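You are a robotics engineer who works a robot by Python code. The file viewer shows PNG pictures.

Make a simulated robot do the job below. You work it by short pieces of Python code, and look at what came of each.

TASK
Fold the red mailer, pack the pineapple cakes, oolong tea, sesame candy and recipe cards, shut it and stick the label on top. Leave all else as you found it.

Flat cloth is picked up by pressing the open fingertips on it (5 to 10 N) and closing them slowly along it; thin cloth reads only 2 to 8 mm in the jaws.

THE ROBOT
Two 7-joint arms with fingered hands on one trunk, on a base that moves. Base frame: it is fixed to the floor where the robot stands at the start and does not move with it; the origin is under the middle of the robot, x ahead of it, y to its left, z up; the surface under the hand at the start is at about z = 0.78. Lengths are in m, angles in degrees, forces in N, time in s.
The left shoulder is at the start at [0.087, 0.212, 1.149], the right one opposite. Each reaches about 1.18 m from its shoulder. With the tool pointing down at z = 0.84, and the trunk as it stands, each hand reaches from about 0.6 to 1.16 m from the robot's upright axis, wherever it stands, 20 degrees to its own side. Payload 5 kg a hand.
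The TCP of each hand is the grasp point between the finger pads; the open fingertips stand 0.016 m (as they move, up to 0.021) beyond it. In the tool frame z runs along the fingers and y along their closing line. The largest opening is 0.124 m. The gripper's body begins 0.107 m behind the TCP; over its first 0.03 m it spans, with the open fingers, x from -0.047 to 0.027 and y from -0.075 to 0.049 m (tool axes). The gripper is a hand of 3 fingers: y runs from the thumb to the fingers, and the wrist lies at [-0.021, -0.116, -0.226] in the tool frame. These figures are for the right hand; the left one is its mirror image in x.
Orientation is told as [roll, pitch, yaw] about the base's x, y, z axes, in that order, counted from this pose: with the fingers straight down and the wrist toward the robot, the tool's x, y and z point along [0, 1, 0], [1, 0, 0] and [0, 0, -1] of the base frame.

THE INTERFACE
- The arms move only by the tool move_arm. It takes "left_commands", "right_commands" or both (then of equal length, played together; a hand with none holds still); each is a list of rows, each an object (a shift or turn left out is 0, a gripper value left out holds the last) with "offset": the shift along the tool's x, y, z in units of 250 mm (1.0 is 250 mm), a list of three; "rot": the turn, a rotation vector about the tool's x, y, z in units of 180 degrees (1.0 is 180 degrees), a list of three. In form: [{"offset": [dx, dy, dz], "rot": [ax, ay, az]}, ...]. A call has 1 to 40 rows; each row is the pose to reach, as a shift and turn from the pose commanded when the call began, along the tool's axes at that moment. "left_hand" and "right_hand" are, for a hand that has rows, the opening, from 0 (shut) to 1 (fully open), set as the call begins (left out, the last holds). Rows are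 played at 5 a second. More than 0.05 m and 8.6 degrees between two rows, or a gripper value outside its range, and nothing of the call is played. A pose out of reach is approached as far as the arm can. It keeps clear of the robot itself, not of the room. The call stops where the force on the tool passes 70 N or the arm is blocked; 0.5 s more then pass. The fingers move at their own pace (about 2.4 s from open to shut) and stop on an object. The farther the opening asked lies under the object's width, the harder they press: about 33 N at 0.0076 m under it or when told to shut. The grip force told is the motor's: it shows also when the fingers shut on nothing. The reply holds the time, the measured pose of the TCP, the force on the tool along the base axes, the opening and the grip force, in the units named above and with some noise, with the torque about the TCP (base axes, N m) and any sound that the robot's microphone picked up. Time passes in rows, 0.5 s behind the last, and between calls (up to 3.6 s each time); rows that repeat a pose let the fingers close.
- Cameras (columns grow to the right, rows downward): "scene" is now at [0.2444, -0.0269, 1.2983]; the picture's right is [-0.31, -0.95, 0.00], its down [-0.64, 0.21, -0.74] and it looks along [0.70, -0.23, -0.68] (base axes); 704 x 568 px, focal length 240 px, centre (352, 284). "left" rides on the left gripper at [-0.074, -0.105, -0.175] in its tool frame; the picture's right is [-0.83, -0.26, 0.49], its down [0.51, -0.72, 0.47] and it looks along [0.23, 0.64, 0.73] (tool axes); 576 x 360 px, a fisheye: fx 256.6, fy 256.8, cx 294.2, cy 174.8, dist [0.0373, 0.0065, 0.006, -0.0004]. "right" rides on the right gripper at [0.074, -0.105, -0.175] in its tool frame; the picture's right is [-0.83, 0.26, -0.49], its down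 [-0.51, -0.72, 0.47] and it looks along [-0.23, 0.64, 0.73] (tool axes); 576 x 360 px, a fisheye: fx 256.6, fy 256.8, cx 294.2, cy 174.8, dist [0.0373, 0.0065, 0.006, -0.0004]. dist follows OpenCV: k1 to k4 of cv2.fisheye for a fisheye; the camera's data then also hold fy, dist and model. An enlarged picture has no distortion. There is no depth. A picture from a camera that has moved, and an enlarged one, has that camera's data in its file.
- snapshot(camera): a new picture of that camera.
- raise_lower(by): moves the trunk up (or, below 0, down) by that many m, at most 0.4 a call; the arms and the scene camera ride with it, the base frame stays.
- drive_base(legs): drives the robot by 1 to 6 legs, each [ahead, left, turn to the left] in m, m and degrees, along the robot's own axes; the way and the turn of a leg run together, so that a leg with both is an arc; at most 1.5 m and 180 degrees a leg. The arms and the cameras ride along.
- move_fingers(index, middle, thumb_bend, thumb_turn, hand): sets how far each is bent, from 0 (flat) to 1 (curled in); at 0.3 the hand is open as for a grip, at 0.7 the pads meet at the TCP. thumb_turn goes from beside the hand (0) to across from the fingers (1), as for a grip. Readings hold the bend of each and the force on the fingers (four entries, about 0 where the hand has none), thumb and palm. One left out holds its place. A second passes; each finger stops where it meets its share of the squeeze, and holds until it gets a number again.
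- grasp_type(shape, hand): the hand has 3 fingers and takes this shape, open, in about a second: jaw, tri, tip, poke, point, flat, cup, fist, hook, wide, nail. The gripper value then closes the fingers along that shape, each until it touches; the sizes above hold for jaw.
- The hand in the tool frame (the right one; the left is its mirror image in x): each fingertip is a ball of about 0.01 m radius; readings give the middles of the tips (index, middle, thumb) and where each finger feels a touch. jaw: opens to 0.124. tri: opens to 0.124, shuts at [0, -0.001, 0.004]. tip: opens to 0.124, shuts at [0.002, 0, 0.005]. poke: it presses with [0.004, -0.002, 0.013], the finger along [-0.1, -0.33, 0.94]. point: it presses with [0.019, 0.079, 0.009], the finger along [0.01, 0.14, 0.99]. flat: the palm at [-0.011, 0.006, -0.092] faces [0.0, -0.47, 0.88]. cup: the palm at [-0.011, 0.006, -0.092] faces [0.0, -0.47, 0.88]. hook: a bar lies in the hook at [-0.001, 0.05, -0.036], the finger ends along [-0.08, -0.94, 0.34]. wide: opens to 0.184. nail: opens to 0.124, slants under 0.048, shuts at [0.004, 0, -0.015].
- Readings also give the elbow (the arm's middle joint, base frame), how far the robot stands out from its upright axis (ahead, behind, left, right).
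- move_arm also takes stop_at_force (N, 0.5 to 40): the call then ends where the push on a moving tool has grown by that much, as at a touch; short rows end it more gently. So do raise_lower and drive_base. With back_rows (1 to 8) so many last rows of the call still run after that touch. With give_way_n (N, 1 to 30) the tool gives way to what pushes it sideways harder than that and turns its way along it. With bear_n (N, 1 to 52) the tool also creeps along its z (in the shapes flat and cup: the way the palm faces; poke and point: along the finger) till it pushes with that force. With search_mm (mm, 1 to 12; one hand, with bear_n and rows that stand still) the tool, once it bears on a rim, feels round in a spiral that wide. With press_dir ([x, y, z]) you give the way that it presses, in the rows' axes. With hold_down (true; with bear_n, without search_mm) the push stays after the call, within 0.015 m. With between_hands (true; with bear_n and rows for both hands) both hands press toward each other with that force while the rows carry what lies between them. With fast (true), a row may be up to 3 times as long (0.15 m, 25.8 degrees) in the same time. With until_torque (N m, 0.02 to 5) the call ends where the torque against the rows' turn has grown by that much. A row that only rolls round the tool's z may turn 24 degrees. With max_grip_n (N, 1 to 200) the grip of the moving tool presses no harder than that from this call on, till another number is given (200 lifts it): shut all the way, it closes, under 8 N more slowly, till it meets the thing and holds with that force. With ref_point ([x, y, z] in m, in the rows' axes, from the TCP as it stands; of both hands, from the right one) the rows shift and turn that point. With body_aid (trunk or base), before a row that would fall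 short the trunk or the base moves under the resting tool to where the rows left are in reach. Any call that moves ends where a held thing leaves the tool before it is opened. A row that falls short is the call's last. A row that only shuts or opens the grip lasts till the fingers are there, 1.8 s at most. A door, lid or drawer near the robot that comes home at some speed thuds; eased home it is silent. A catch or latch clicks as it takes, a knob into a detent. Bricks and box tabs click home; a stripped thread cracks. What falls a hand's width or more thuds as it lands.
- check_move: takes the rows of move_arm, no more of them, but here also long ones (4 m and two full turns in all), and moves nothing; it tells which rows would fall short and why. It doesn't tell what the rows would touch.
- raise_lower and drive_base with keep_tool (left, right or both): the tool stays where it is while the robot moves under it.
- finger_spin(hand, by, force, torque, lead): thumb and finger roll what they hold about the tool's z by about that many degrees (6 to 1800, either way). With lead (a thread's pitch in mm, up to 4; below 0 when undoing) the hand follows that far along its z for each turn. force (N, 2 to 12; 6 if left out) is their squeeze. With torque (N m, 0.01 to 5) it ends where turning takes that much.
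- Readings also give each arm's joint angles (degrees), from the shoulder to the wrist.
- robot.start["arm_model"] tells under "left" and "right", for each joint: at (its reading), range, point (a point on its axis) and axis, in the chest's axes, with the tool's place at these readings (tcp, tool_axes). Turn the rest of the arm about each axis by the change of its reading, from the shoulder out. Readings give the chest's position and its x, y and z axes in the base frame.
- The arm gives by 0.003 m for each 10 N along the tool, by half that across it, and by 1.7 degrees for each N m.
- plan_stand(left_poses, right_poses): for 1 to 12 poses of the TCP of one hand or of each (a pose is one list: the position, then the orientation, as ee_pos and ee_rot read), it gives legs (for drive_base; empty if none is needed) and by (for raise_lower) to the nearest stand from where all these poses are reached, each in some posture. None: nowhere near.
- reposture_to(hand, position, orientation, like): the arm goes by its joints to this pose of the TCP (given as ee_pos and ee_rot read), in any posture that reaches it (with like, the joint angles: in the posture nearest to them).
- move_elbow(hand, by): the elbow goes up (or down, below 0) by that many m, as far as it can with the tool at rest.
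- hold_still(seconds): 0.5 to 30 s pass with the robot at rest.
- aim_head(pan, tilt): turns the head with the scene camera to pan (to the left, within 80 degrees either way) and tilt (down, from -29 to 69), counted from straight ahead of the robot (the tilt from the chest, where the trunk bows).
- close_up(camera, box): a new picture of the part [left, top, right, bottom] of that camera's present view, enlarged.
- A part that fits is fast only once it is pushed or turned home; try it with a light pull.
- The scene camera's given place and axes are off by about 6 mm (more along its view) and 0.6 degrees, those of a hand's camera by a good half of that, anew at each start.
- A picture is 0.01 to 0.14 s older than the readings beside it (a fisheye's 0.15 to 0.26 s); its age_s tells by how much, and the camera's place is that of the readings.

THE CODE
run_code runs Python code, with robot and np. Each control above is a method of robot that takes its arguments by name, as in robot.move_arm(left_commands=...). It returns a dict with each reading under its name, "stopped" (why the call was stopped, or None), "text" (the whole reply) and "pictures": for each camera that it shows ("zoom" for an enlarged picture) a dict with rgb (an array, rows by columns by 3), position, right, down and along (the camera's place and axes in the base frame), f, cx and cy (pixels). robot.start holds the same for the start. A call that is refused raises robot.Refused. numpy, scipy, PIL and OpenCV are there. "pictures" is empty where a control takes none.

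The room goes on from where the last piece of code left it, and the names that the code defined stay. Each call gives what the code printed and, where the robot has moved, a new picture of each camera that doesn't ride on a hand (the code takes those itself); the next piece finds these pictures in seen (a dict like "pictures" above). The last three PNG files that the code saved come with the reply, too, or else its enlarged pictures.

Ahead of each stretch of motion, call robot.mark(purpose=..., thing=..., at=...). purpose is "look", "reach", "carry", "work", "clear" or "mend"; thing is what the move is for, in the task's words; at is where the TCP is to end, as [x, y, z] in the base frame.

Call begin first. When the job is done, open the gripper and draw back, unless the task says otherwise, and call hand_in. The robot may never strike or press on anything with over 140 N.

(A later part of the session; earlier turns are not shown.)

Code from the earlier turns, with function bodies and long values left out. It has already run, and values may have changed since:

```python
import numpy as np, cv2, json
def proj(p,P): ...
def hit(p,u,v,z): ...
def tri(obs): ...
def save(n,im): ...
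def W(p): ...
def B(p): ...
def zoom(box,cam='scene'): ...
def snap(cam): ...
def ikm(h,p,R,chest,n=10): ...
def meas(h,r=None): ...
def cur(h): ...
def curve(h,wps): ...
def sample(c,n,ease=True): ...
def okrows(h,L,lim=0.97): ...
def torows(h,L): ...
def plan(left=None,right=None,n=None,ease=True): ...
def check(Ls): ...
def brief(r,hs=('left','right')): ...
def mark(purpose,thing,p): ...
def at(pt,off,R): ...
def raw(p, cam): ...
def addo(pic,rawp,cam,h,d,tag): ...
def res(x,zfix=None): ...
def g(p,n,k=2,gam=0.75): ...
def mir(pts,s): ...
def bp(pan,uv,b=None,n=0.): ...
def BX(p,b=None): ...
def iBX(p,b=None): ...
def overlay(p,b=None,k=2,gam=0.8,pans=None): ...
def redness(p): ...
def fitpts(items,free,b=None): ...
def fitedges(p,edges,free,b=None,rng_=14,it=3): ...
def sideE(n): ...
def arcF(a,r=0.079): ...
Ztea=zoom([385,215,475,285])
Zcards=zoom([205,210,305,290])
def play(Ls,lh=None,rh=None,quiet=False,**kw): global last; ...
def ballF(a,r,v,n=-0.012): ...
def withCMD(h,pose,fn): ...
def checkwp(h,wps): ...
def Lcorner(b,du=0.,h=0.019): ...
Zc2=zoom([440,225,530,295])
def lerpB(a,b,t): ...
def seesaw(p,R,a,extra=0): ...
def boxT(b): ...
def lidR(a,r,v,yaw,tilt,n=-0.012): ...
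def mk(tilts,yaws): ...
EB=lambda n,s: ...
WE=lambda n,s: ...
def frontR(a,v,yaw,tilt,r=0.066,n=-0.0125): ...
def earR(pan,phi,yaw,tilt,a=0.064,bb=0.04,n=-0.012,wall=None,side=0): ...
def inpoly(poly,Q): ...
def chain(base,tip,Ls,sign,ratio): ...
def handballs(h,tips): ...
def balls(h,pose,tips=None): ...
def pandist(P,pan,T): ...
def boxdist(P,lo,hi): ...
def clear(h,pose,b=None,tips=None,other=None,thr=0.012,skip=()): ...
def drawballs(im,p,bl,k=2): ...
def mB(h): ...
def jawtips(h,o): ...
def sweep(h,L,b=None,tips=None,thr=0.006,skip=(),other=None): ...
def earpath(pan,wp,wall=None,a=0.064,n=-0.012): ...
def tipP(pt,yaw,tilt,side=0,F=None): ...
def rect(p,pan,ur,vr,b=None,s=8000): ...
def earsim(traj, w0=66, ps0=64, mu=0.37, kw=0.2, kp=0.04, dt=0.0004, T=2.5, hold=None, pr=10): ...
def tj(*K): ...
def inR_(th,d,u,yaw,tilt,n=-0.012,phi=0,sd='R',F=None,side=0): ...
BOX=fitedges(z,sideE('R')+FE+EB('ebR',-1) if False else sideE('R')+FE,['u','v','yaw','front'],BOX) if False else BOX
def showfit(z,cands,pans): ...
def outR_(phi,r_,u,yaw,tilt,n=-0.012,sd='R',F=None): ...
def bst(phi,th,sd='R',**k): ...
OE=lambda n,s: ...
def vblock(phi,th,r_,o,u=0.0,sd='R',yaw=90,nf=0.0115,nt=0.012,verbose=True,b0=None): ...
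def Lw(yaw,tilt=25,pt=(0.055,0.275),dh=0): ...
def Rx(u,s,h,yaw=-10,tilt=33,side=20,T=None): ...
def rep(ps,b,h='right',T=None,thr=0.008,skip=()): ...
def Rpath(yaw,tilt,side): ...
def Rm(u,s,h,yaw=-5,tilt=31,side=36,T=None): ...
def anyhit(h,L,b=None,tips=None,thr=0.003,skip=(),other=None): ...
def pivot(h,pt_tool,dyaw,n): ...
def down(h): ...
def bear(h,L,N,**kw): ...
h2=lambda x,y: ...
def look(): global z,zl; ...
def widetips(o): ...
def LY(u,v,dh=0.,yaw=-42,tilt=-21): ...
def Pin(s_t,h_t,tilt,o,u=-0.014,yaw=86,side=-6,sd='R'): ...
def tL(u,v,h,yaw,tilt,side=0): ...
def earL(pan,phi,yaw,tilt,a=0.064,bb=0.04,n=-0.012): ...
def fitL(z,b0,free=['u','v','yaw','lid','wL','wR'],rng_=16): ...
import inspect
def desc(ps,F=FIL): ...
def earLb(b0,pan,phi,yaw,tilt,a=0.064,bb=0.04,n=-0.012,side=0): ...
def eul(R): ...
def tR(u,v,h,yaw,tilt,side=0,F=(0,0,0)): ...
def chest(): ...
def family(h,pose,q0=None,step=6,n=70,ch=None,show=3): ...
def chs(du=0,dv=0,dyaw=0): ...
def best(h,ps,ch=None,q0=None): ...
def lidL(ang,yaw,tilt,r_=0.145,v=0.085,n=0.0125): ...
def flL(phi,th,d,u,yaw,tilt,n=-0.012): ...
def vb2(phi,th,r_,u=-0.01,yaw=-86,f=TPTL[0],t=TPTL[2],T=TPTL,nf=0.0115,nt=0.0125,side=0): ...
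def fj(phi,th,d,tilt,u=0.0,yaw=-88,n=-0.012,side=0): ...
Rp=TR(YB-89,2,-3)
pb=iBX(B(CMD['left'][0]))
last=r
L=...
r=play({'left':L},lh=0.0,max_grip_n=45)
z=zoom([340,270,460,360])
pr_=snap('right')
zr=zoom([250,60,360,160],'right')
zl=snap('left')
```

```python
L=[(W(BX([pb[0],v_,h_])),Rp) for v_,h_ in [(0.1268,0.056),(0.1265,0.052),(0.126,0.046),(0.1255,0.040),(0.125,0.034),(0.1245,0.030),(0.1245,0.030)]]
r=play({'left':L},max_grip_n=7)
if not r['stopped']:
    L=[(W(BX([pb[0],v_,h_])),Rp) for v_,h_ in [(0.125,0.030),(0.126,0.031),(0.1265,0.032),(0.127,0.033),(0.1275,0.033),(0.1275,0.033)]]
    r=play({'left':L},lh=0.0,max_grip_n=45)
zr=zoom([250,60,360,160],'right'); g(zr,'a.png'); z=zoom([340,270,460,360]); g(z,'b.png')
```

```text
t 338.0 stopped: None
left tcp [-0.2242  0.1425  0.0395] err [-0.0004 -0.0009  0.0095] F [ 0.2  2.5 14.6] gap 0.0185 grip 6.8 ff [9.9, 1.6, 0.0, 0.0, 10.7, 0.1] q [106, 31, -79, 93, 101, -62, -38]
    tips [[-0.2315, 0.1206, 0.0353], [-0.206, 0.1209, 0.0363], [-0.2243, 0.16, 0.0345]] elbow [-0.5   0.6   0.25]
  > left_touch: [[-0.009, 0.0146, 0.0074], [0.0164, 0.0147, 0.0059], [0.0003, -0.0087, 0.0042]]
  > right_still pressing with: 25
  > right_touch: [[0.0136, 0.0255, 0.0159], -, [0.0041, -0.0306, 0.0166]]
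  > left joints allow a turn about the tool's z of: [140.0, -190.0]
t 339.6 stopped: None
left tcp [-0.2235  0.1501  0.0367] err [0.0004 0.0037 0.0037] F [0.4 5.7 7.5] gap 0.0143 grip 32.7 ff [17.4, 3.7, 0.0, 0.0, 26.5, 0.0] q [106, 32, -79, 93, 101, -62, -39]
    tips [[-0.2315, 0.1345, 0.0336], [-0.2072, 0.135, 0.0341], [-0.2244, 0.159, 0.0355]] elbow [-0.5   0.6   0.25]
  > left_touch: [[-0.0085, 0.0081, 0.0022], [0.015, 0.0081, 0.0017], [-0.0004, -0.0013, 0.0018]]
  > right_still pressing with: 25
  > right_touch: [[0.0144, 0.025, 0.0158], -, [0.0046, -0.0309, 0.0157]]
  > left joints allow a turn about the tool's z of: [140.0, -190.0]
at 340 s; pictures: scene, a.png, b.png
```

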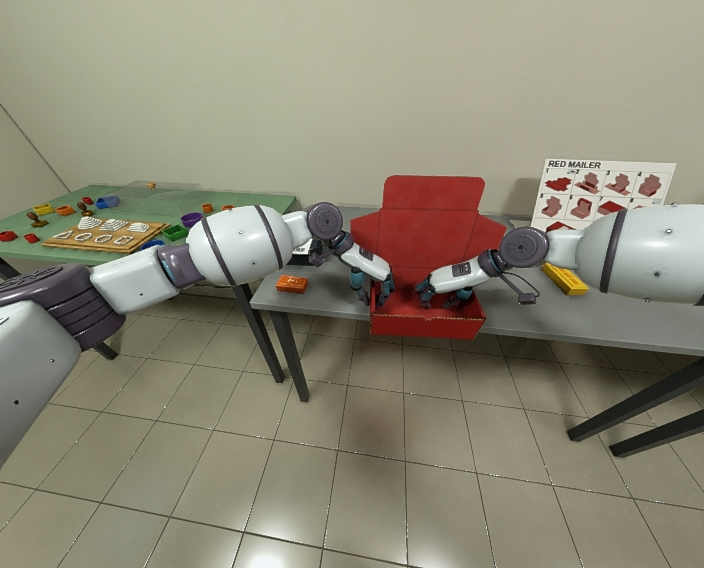

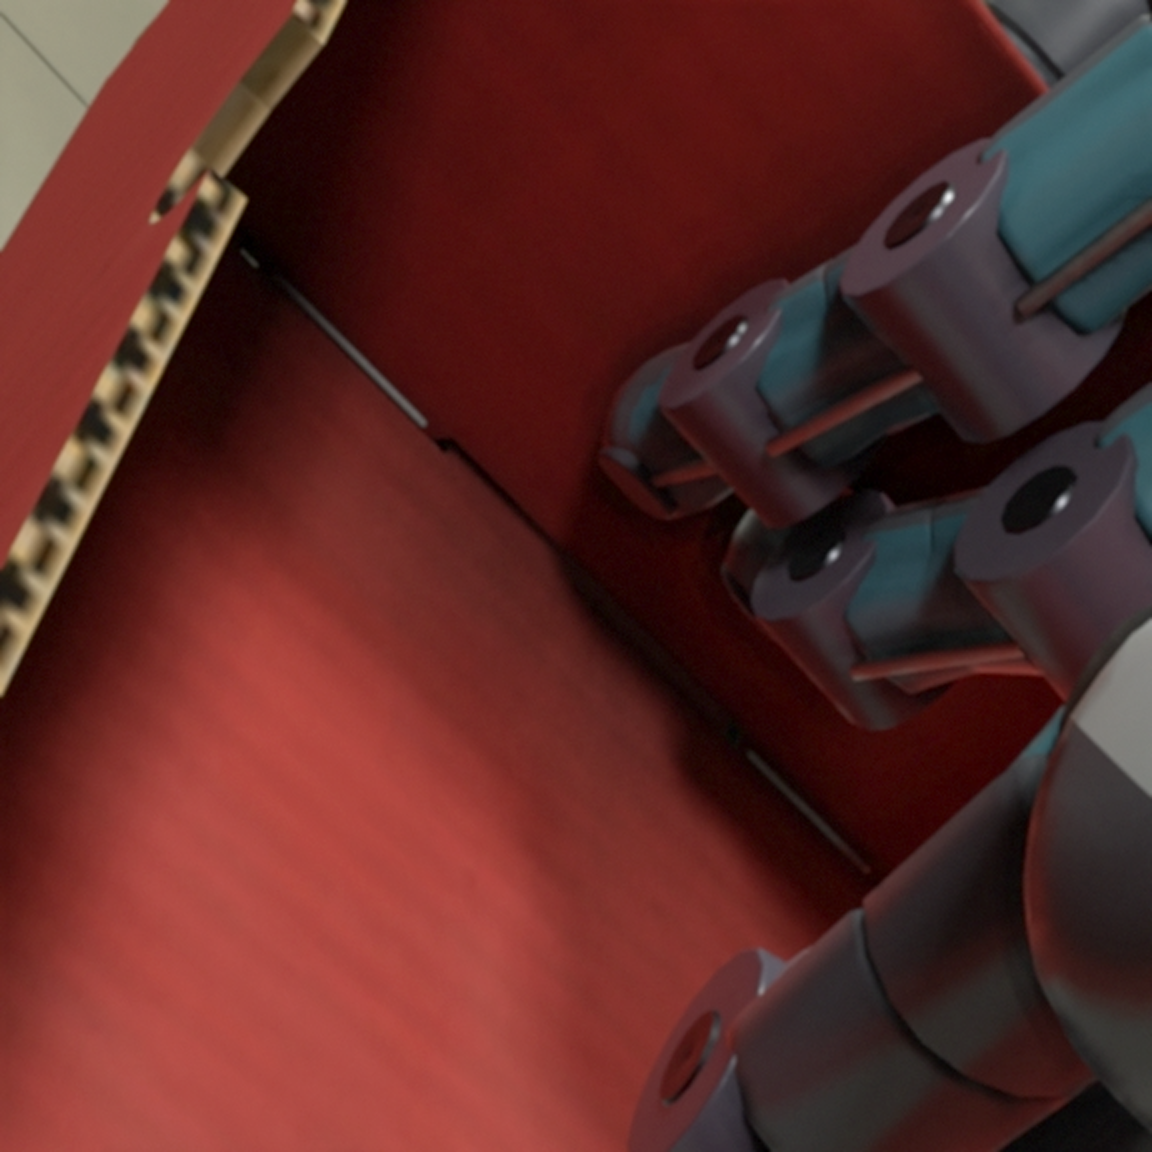

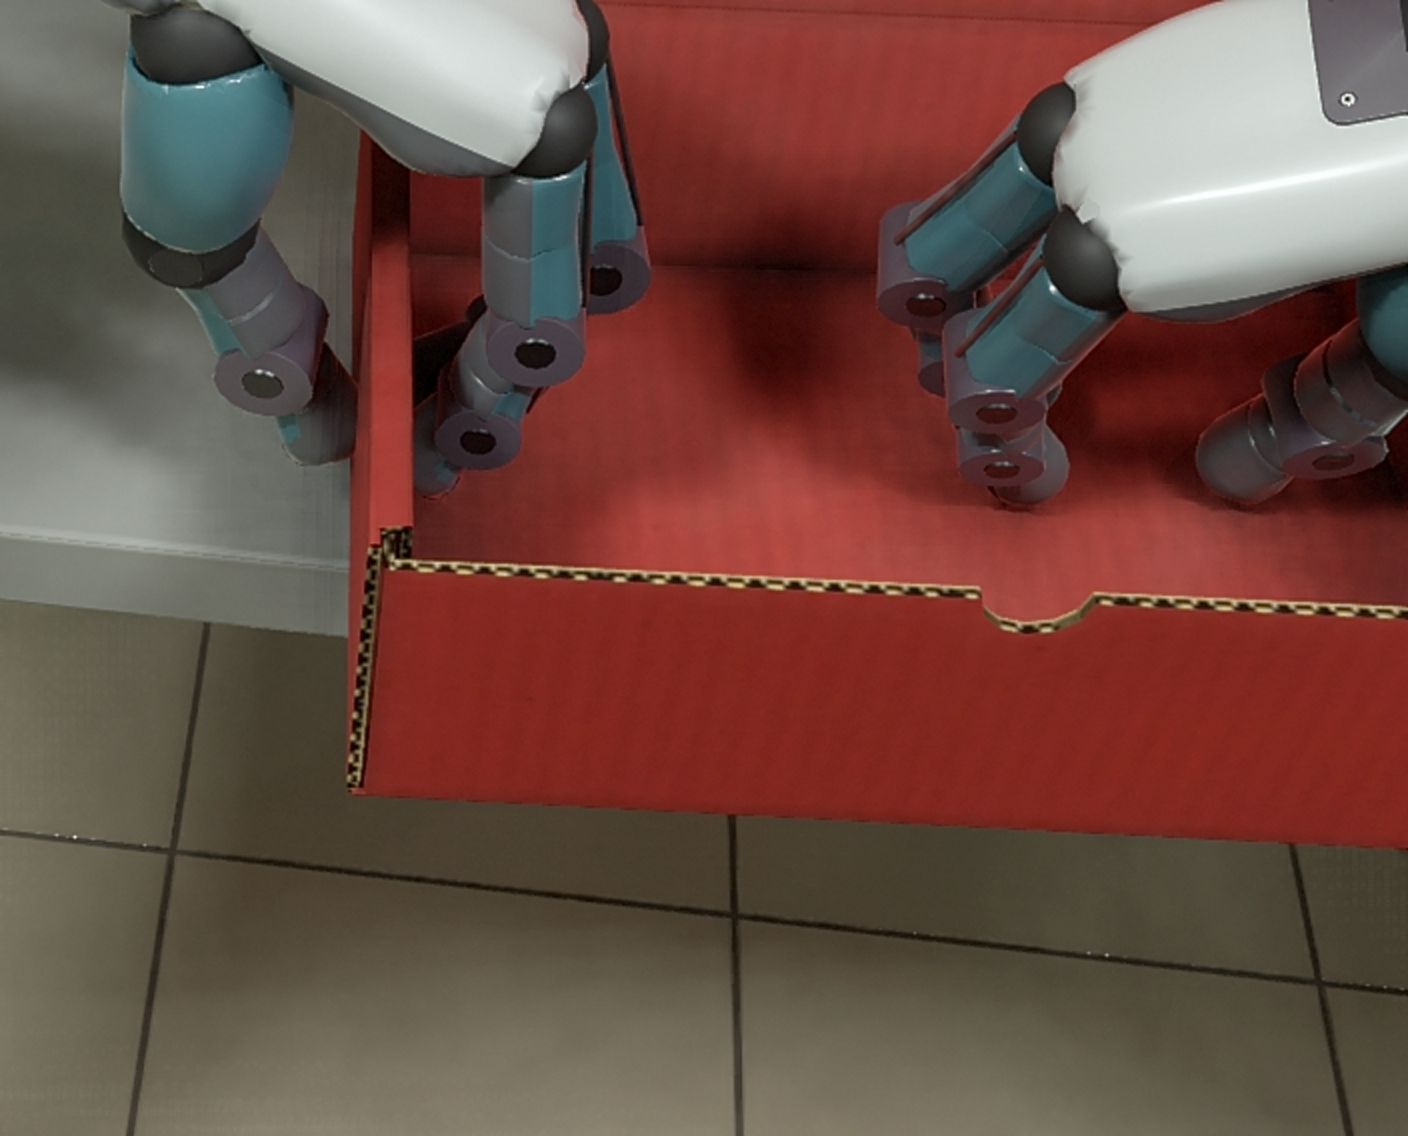

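```python
L=[(W(BX([pb[0],v_,h_])),Rp) for v_,h_ in [(0.130,0.031),(0.1315,0.028),(0.132,0.025),(0.132,0.022),(0.132,0.020)]]
r=play({'left':L},max_grip_n=16)
zr=zoom([250,60,360,160],'right'); g(zr,'a.png'); z=zoom([340,270,460,360]); g(z,'b.png')
```

```text
t 341.1 stopped: None
left tcp [-0.2239  0.15    0.028 ] err [ 0.0004 -0.0009  0.008 ] F [ 0.9 -0.8 13.7] gap 0.0156 grip 15.6 ff [9.7, 2.6, 0.0, 0.0, 11.5, 0.0] q [105, 32, -79, 93, 101, -61, -40]
    tips [[-0.231, 0.1323, 0.0252], [-0.2077, 0.1344, 0.0255], [-0.2253, 0.1579, 0.0272]] elbow [-0.5   0.6   0.24]
  > left_touch: [[-0.0089, 0.0101, 0.0038], [0.0156, 0.009, 0.0021], [-0.0015, 0.0005, 0.002]]
  > right_still pressing with: 25
  > right_touch: [[0.013, 0.026, 0.0155], -, [0.0037, -0.0304, 0.0166]]
  > left joints allow a turn about the tool's z of: [140.0, -190.0]
  > heard: click, click
at 341 s; pictures: scene, a.png, b.png
```

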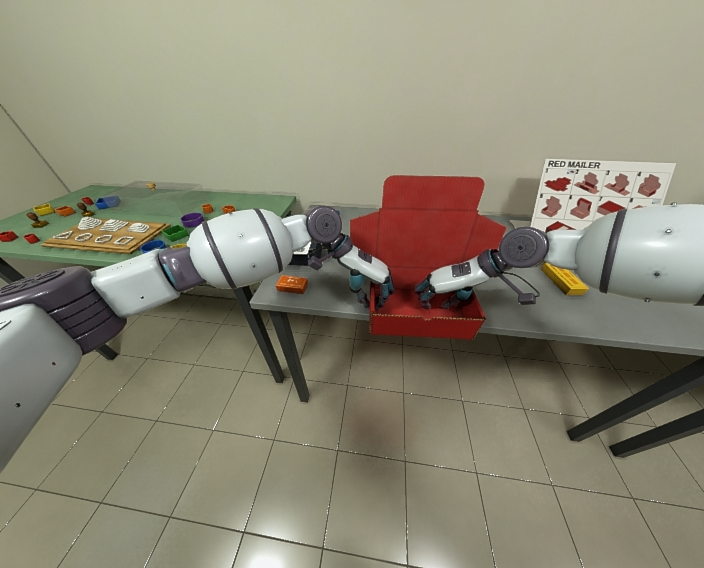

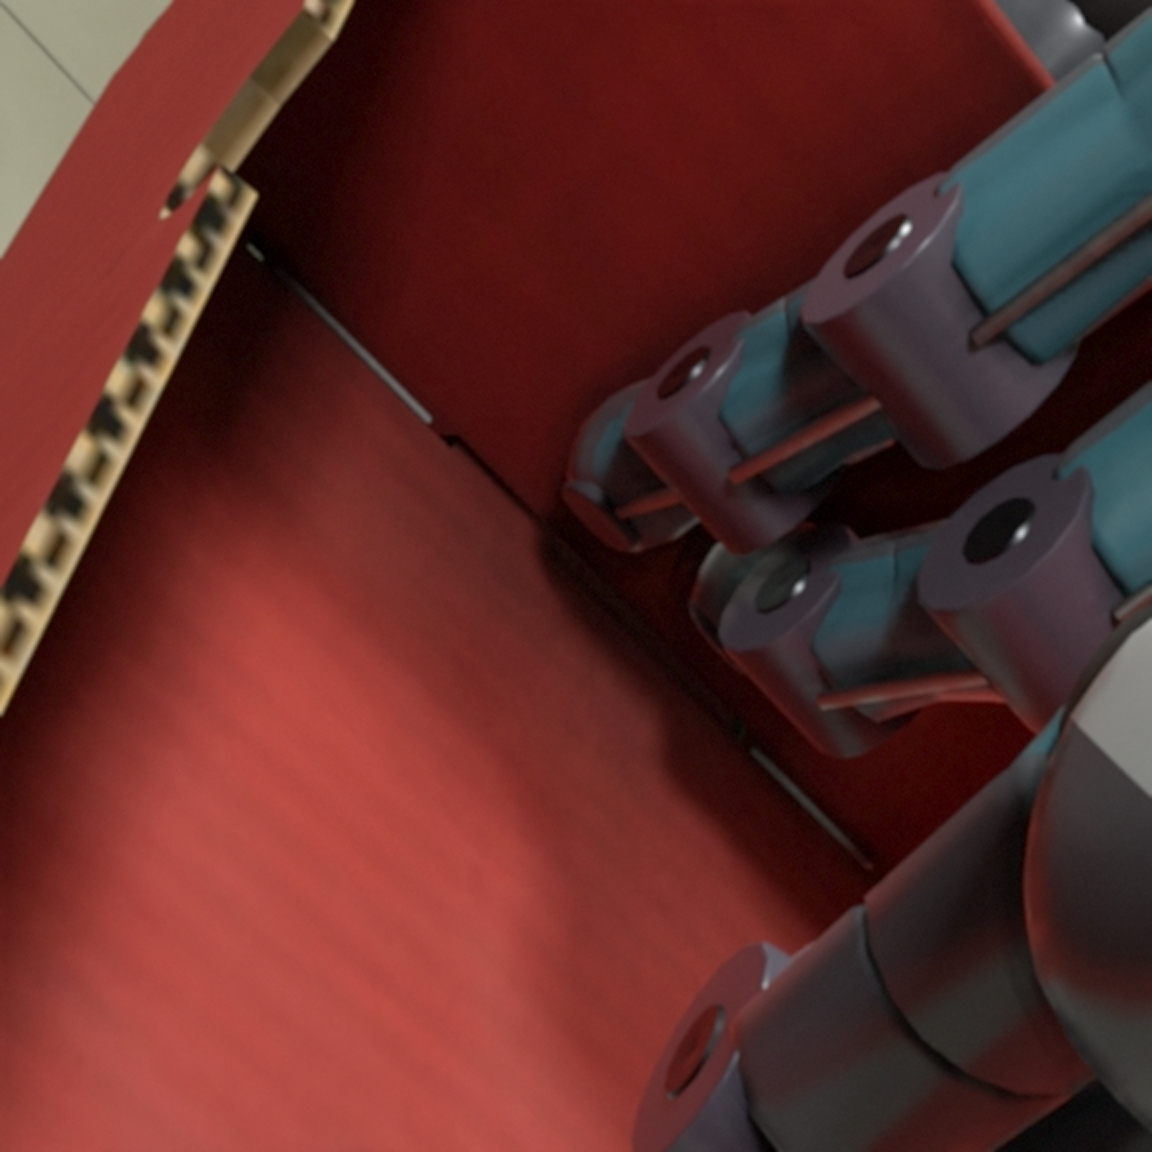

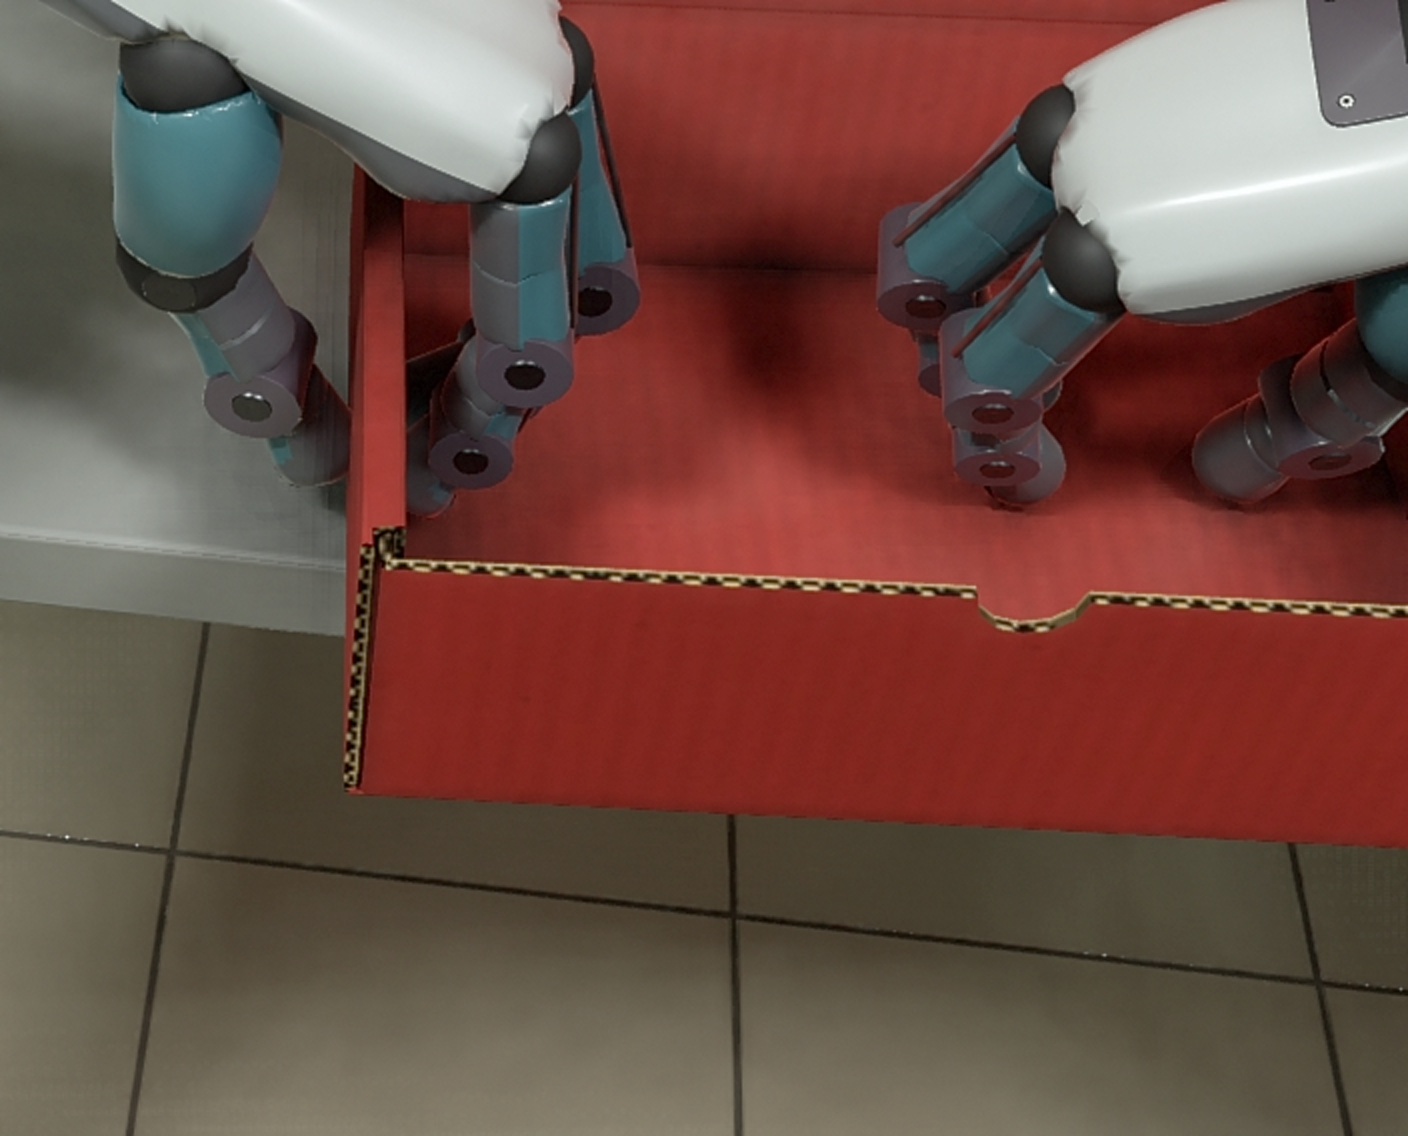

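```python
BOX.update(bst(90,180,'L')); BOX.update(spL=90.,inL=90.,efL=89.,ebL=89.)
Zcards2=zoom([300,195,355,235]); Zcandy2=zoom([265,265,320,305]); Zdisp2=zoom([270,220,335,275])
g(Zcards2,'a.png'); g(Zcandy2,'b.png'); g(Zdisp2,'c.png')
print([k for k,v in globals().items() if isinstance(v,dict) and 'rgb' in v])
for k in ['Ztea','Zcards','Zdisp','Zc2']: print(k,np.round(B(globals()[k]['position']),3))
print(np.round(B(Zcards2['position']),3)); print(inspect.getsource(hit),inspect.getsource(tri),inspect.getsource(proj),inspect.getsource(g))
```

```text
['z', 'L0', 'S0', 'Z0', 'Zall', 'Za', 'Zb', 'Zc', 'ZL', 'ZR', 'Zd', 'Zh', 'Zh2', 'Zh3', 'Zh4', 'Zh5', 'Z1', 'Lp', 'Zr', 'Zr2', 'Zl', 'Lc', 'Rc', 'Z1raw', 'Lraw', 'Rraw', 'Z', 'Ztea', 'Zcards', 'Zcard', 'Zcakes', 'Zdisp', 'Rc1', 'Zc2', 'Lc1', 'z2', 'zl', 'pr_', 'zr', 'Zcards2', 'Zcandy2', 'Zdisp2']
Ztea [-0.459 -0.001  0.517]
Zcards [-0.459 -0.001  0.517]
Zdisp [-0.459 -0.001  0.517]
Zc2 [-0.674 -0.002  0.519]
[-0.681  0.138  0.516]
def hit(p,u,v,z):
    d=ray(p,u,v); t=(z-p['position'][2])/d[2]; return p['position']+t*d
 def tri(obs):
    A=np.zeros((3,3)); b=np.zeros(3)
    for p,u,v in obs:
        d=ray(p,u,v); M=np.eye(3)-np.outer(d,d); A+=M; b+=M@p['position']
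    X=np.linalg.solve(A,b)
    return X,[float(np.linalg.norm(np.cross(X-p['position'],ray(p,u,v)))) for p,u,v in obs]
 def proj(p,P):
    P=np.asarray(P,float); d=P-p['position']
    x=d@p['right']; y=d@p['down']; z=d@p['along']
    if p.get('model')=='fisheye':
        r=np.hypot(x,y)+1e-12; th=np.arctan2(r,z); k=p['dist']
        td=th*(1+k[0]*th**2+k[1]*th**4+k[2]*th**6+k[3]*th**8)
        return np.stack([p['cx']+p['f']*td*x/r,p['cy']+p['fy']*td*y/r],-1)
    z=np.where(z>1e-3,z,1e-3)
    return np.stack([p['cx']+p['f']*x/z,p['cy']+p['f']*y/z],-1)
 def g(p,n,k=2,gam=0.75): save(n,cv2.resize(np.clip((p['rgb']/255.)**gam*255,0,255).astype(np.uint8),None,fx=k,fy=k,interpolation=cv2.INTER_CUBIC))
at 341 s; pictures: a.png, b.png, c.png
```

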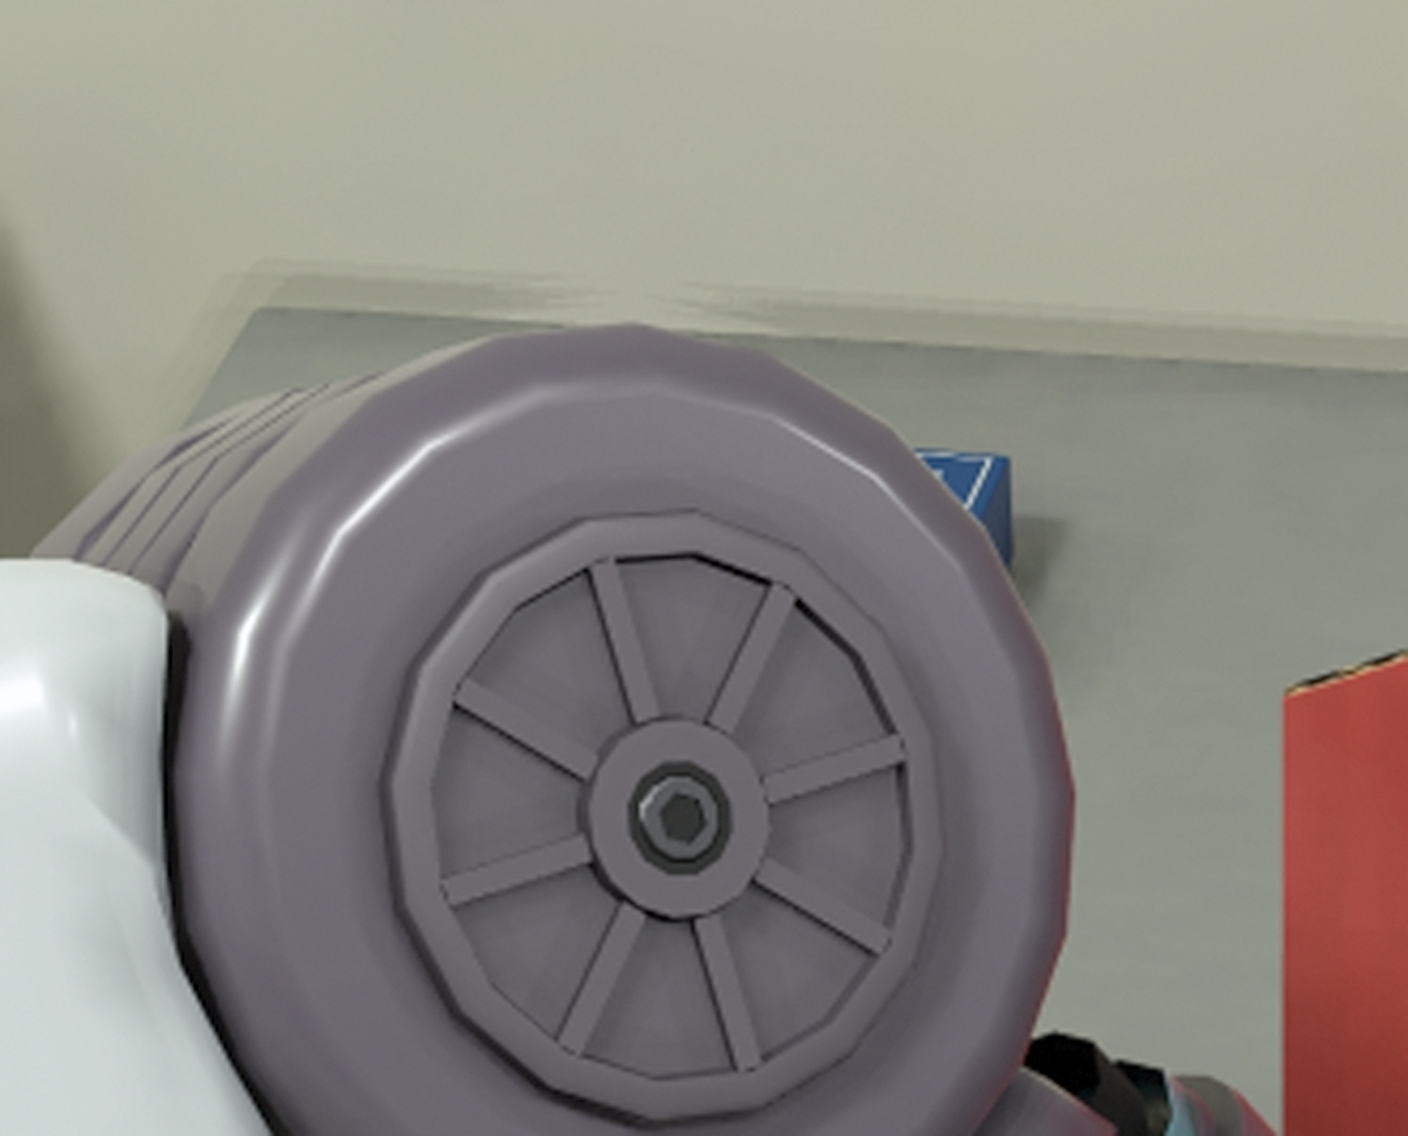

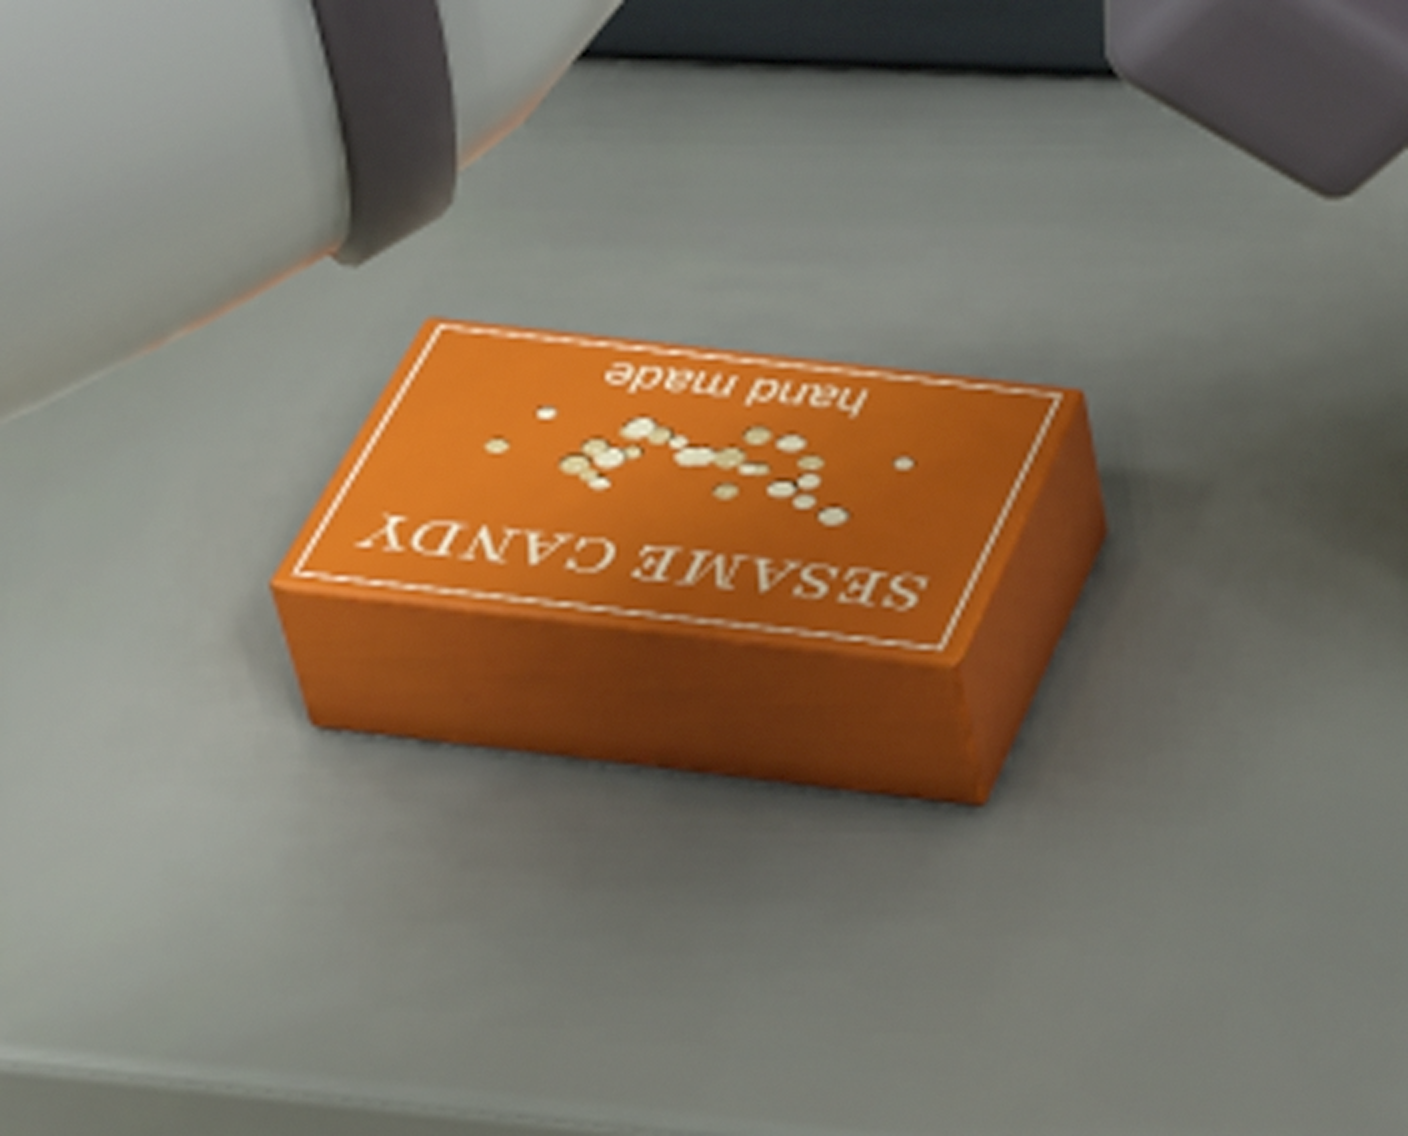

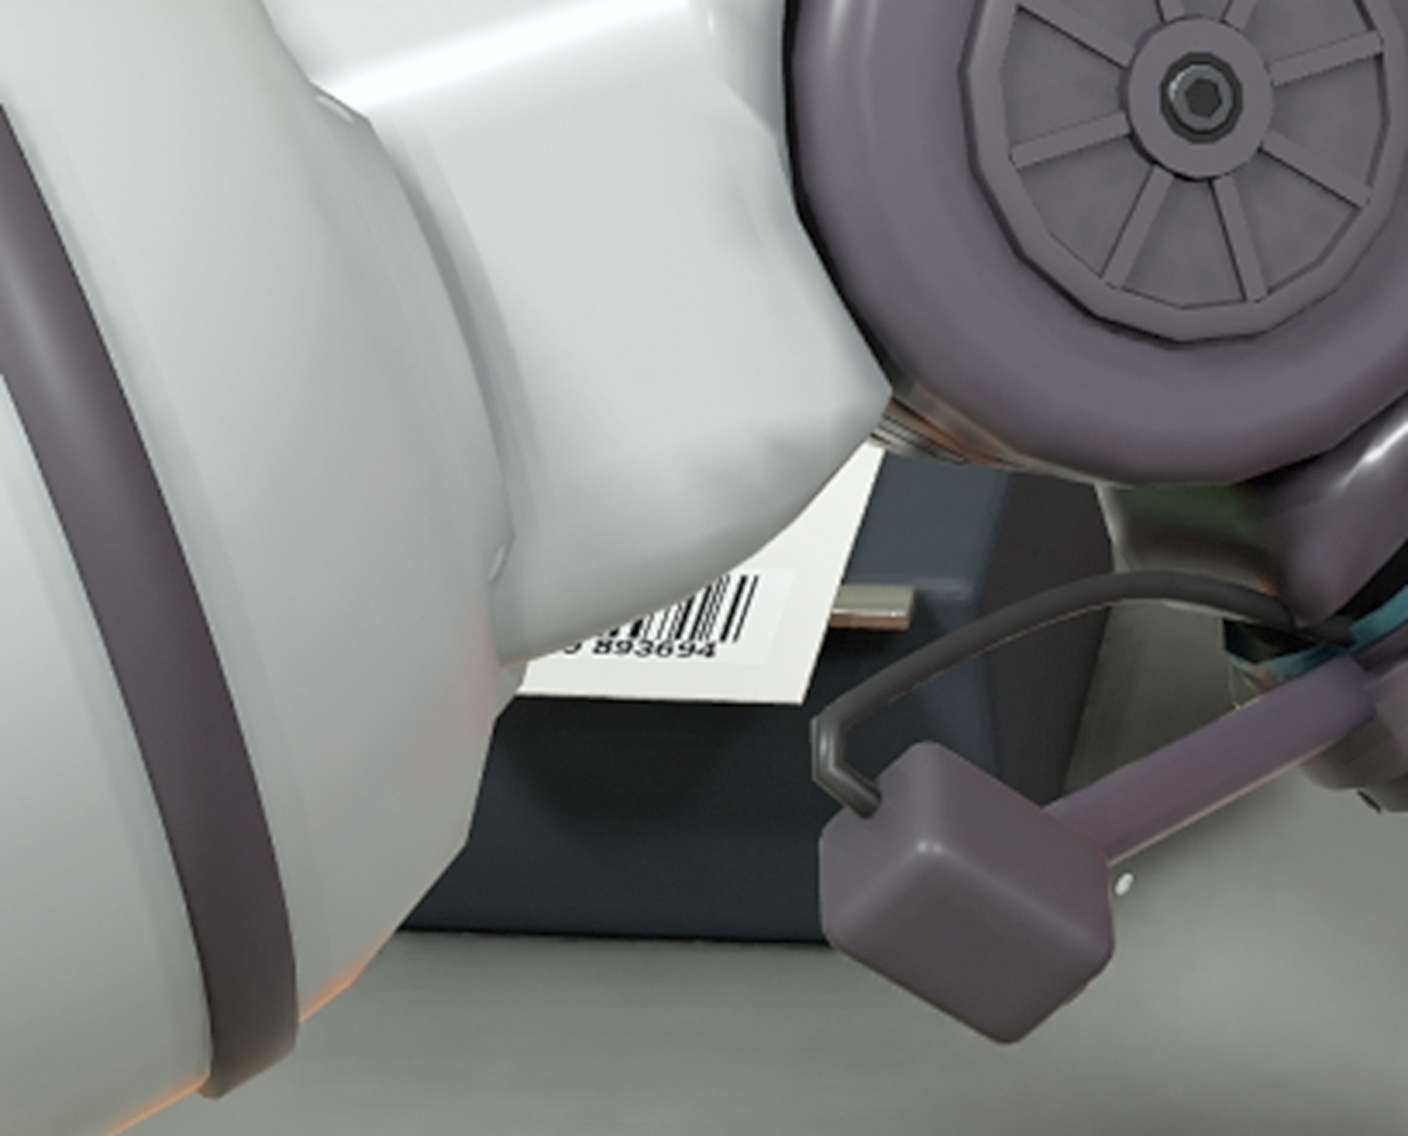

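```python
g(Ztea,'a.png'); g(Zcards,'b.png'); g(Zc2,'c.png')
```

```text
at 341 s; pictures: a.png, b.png, c.png
```

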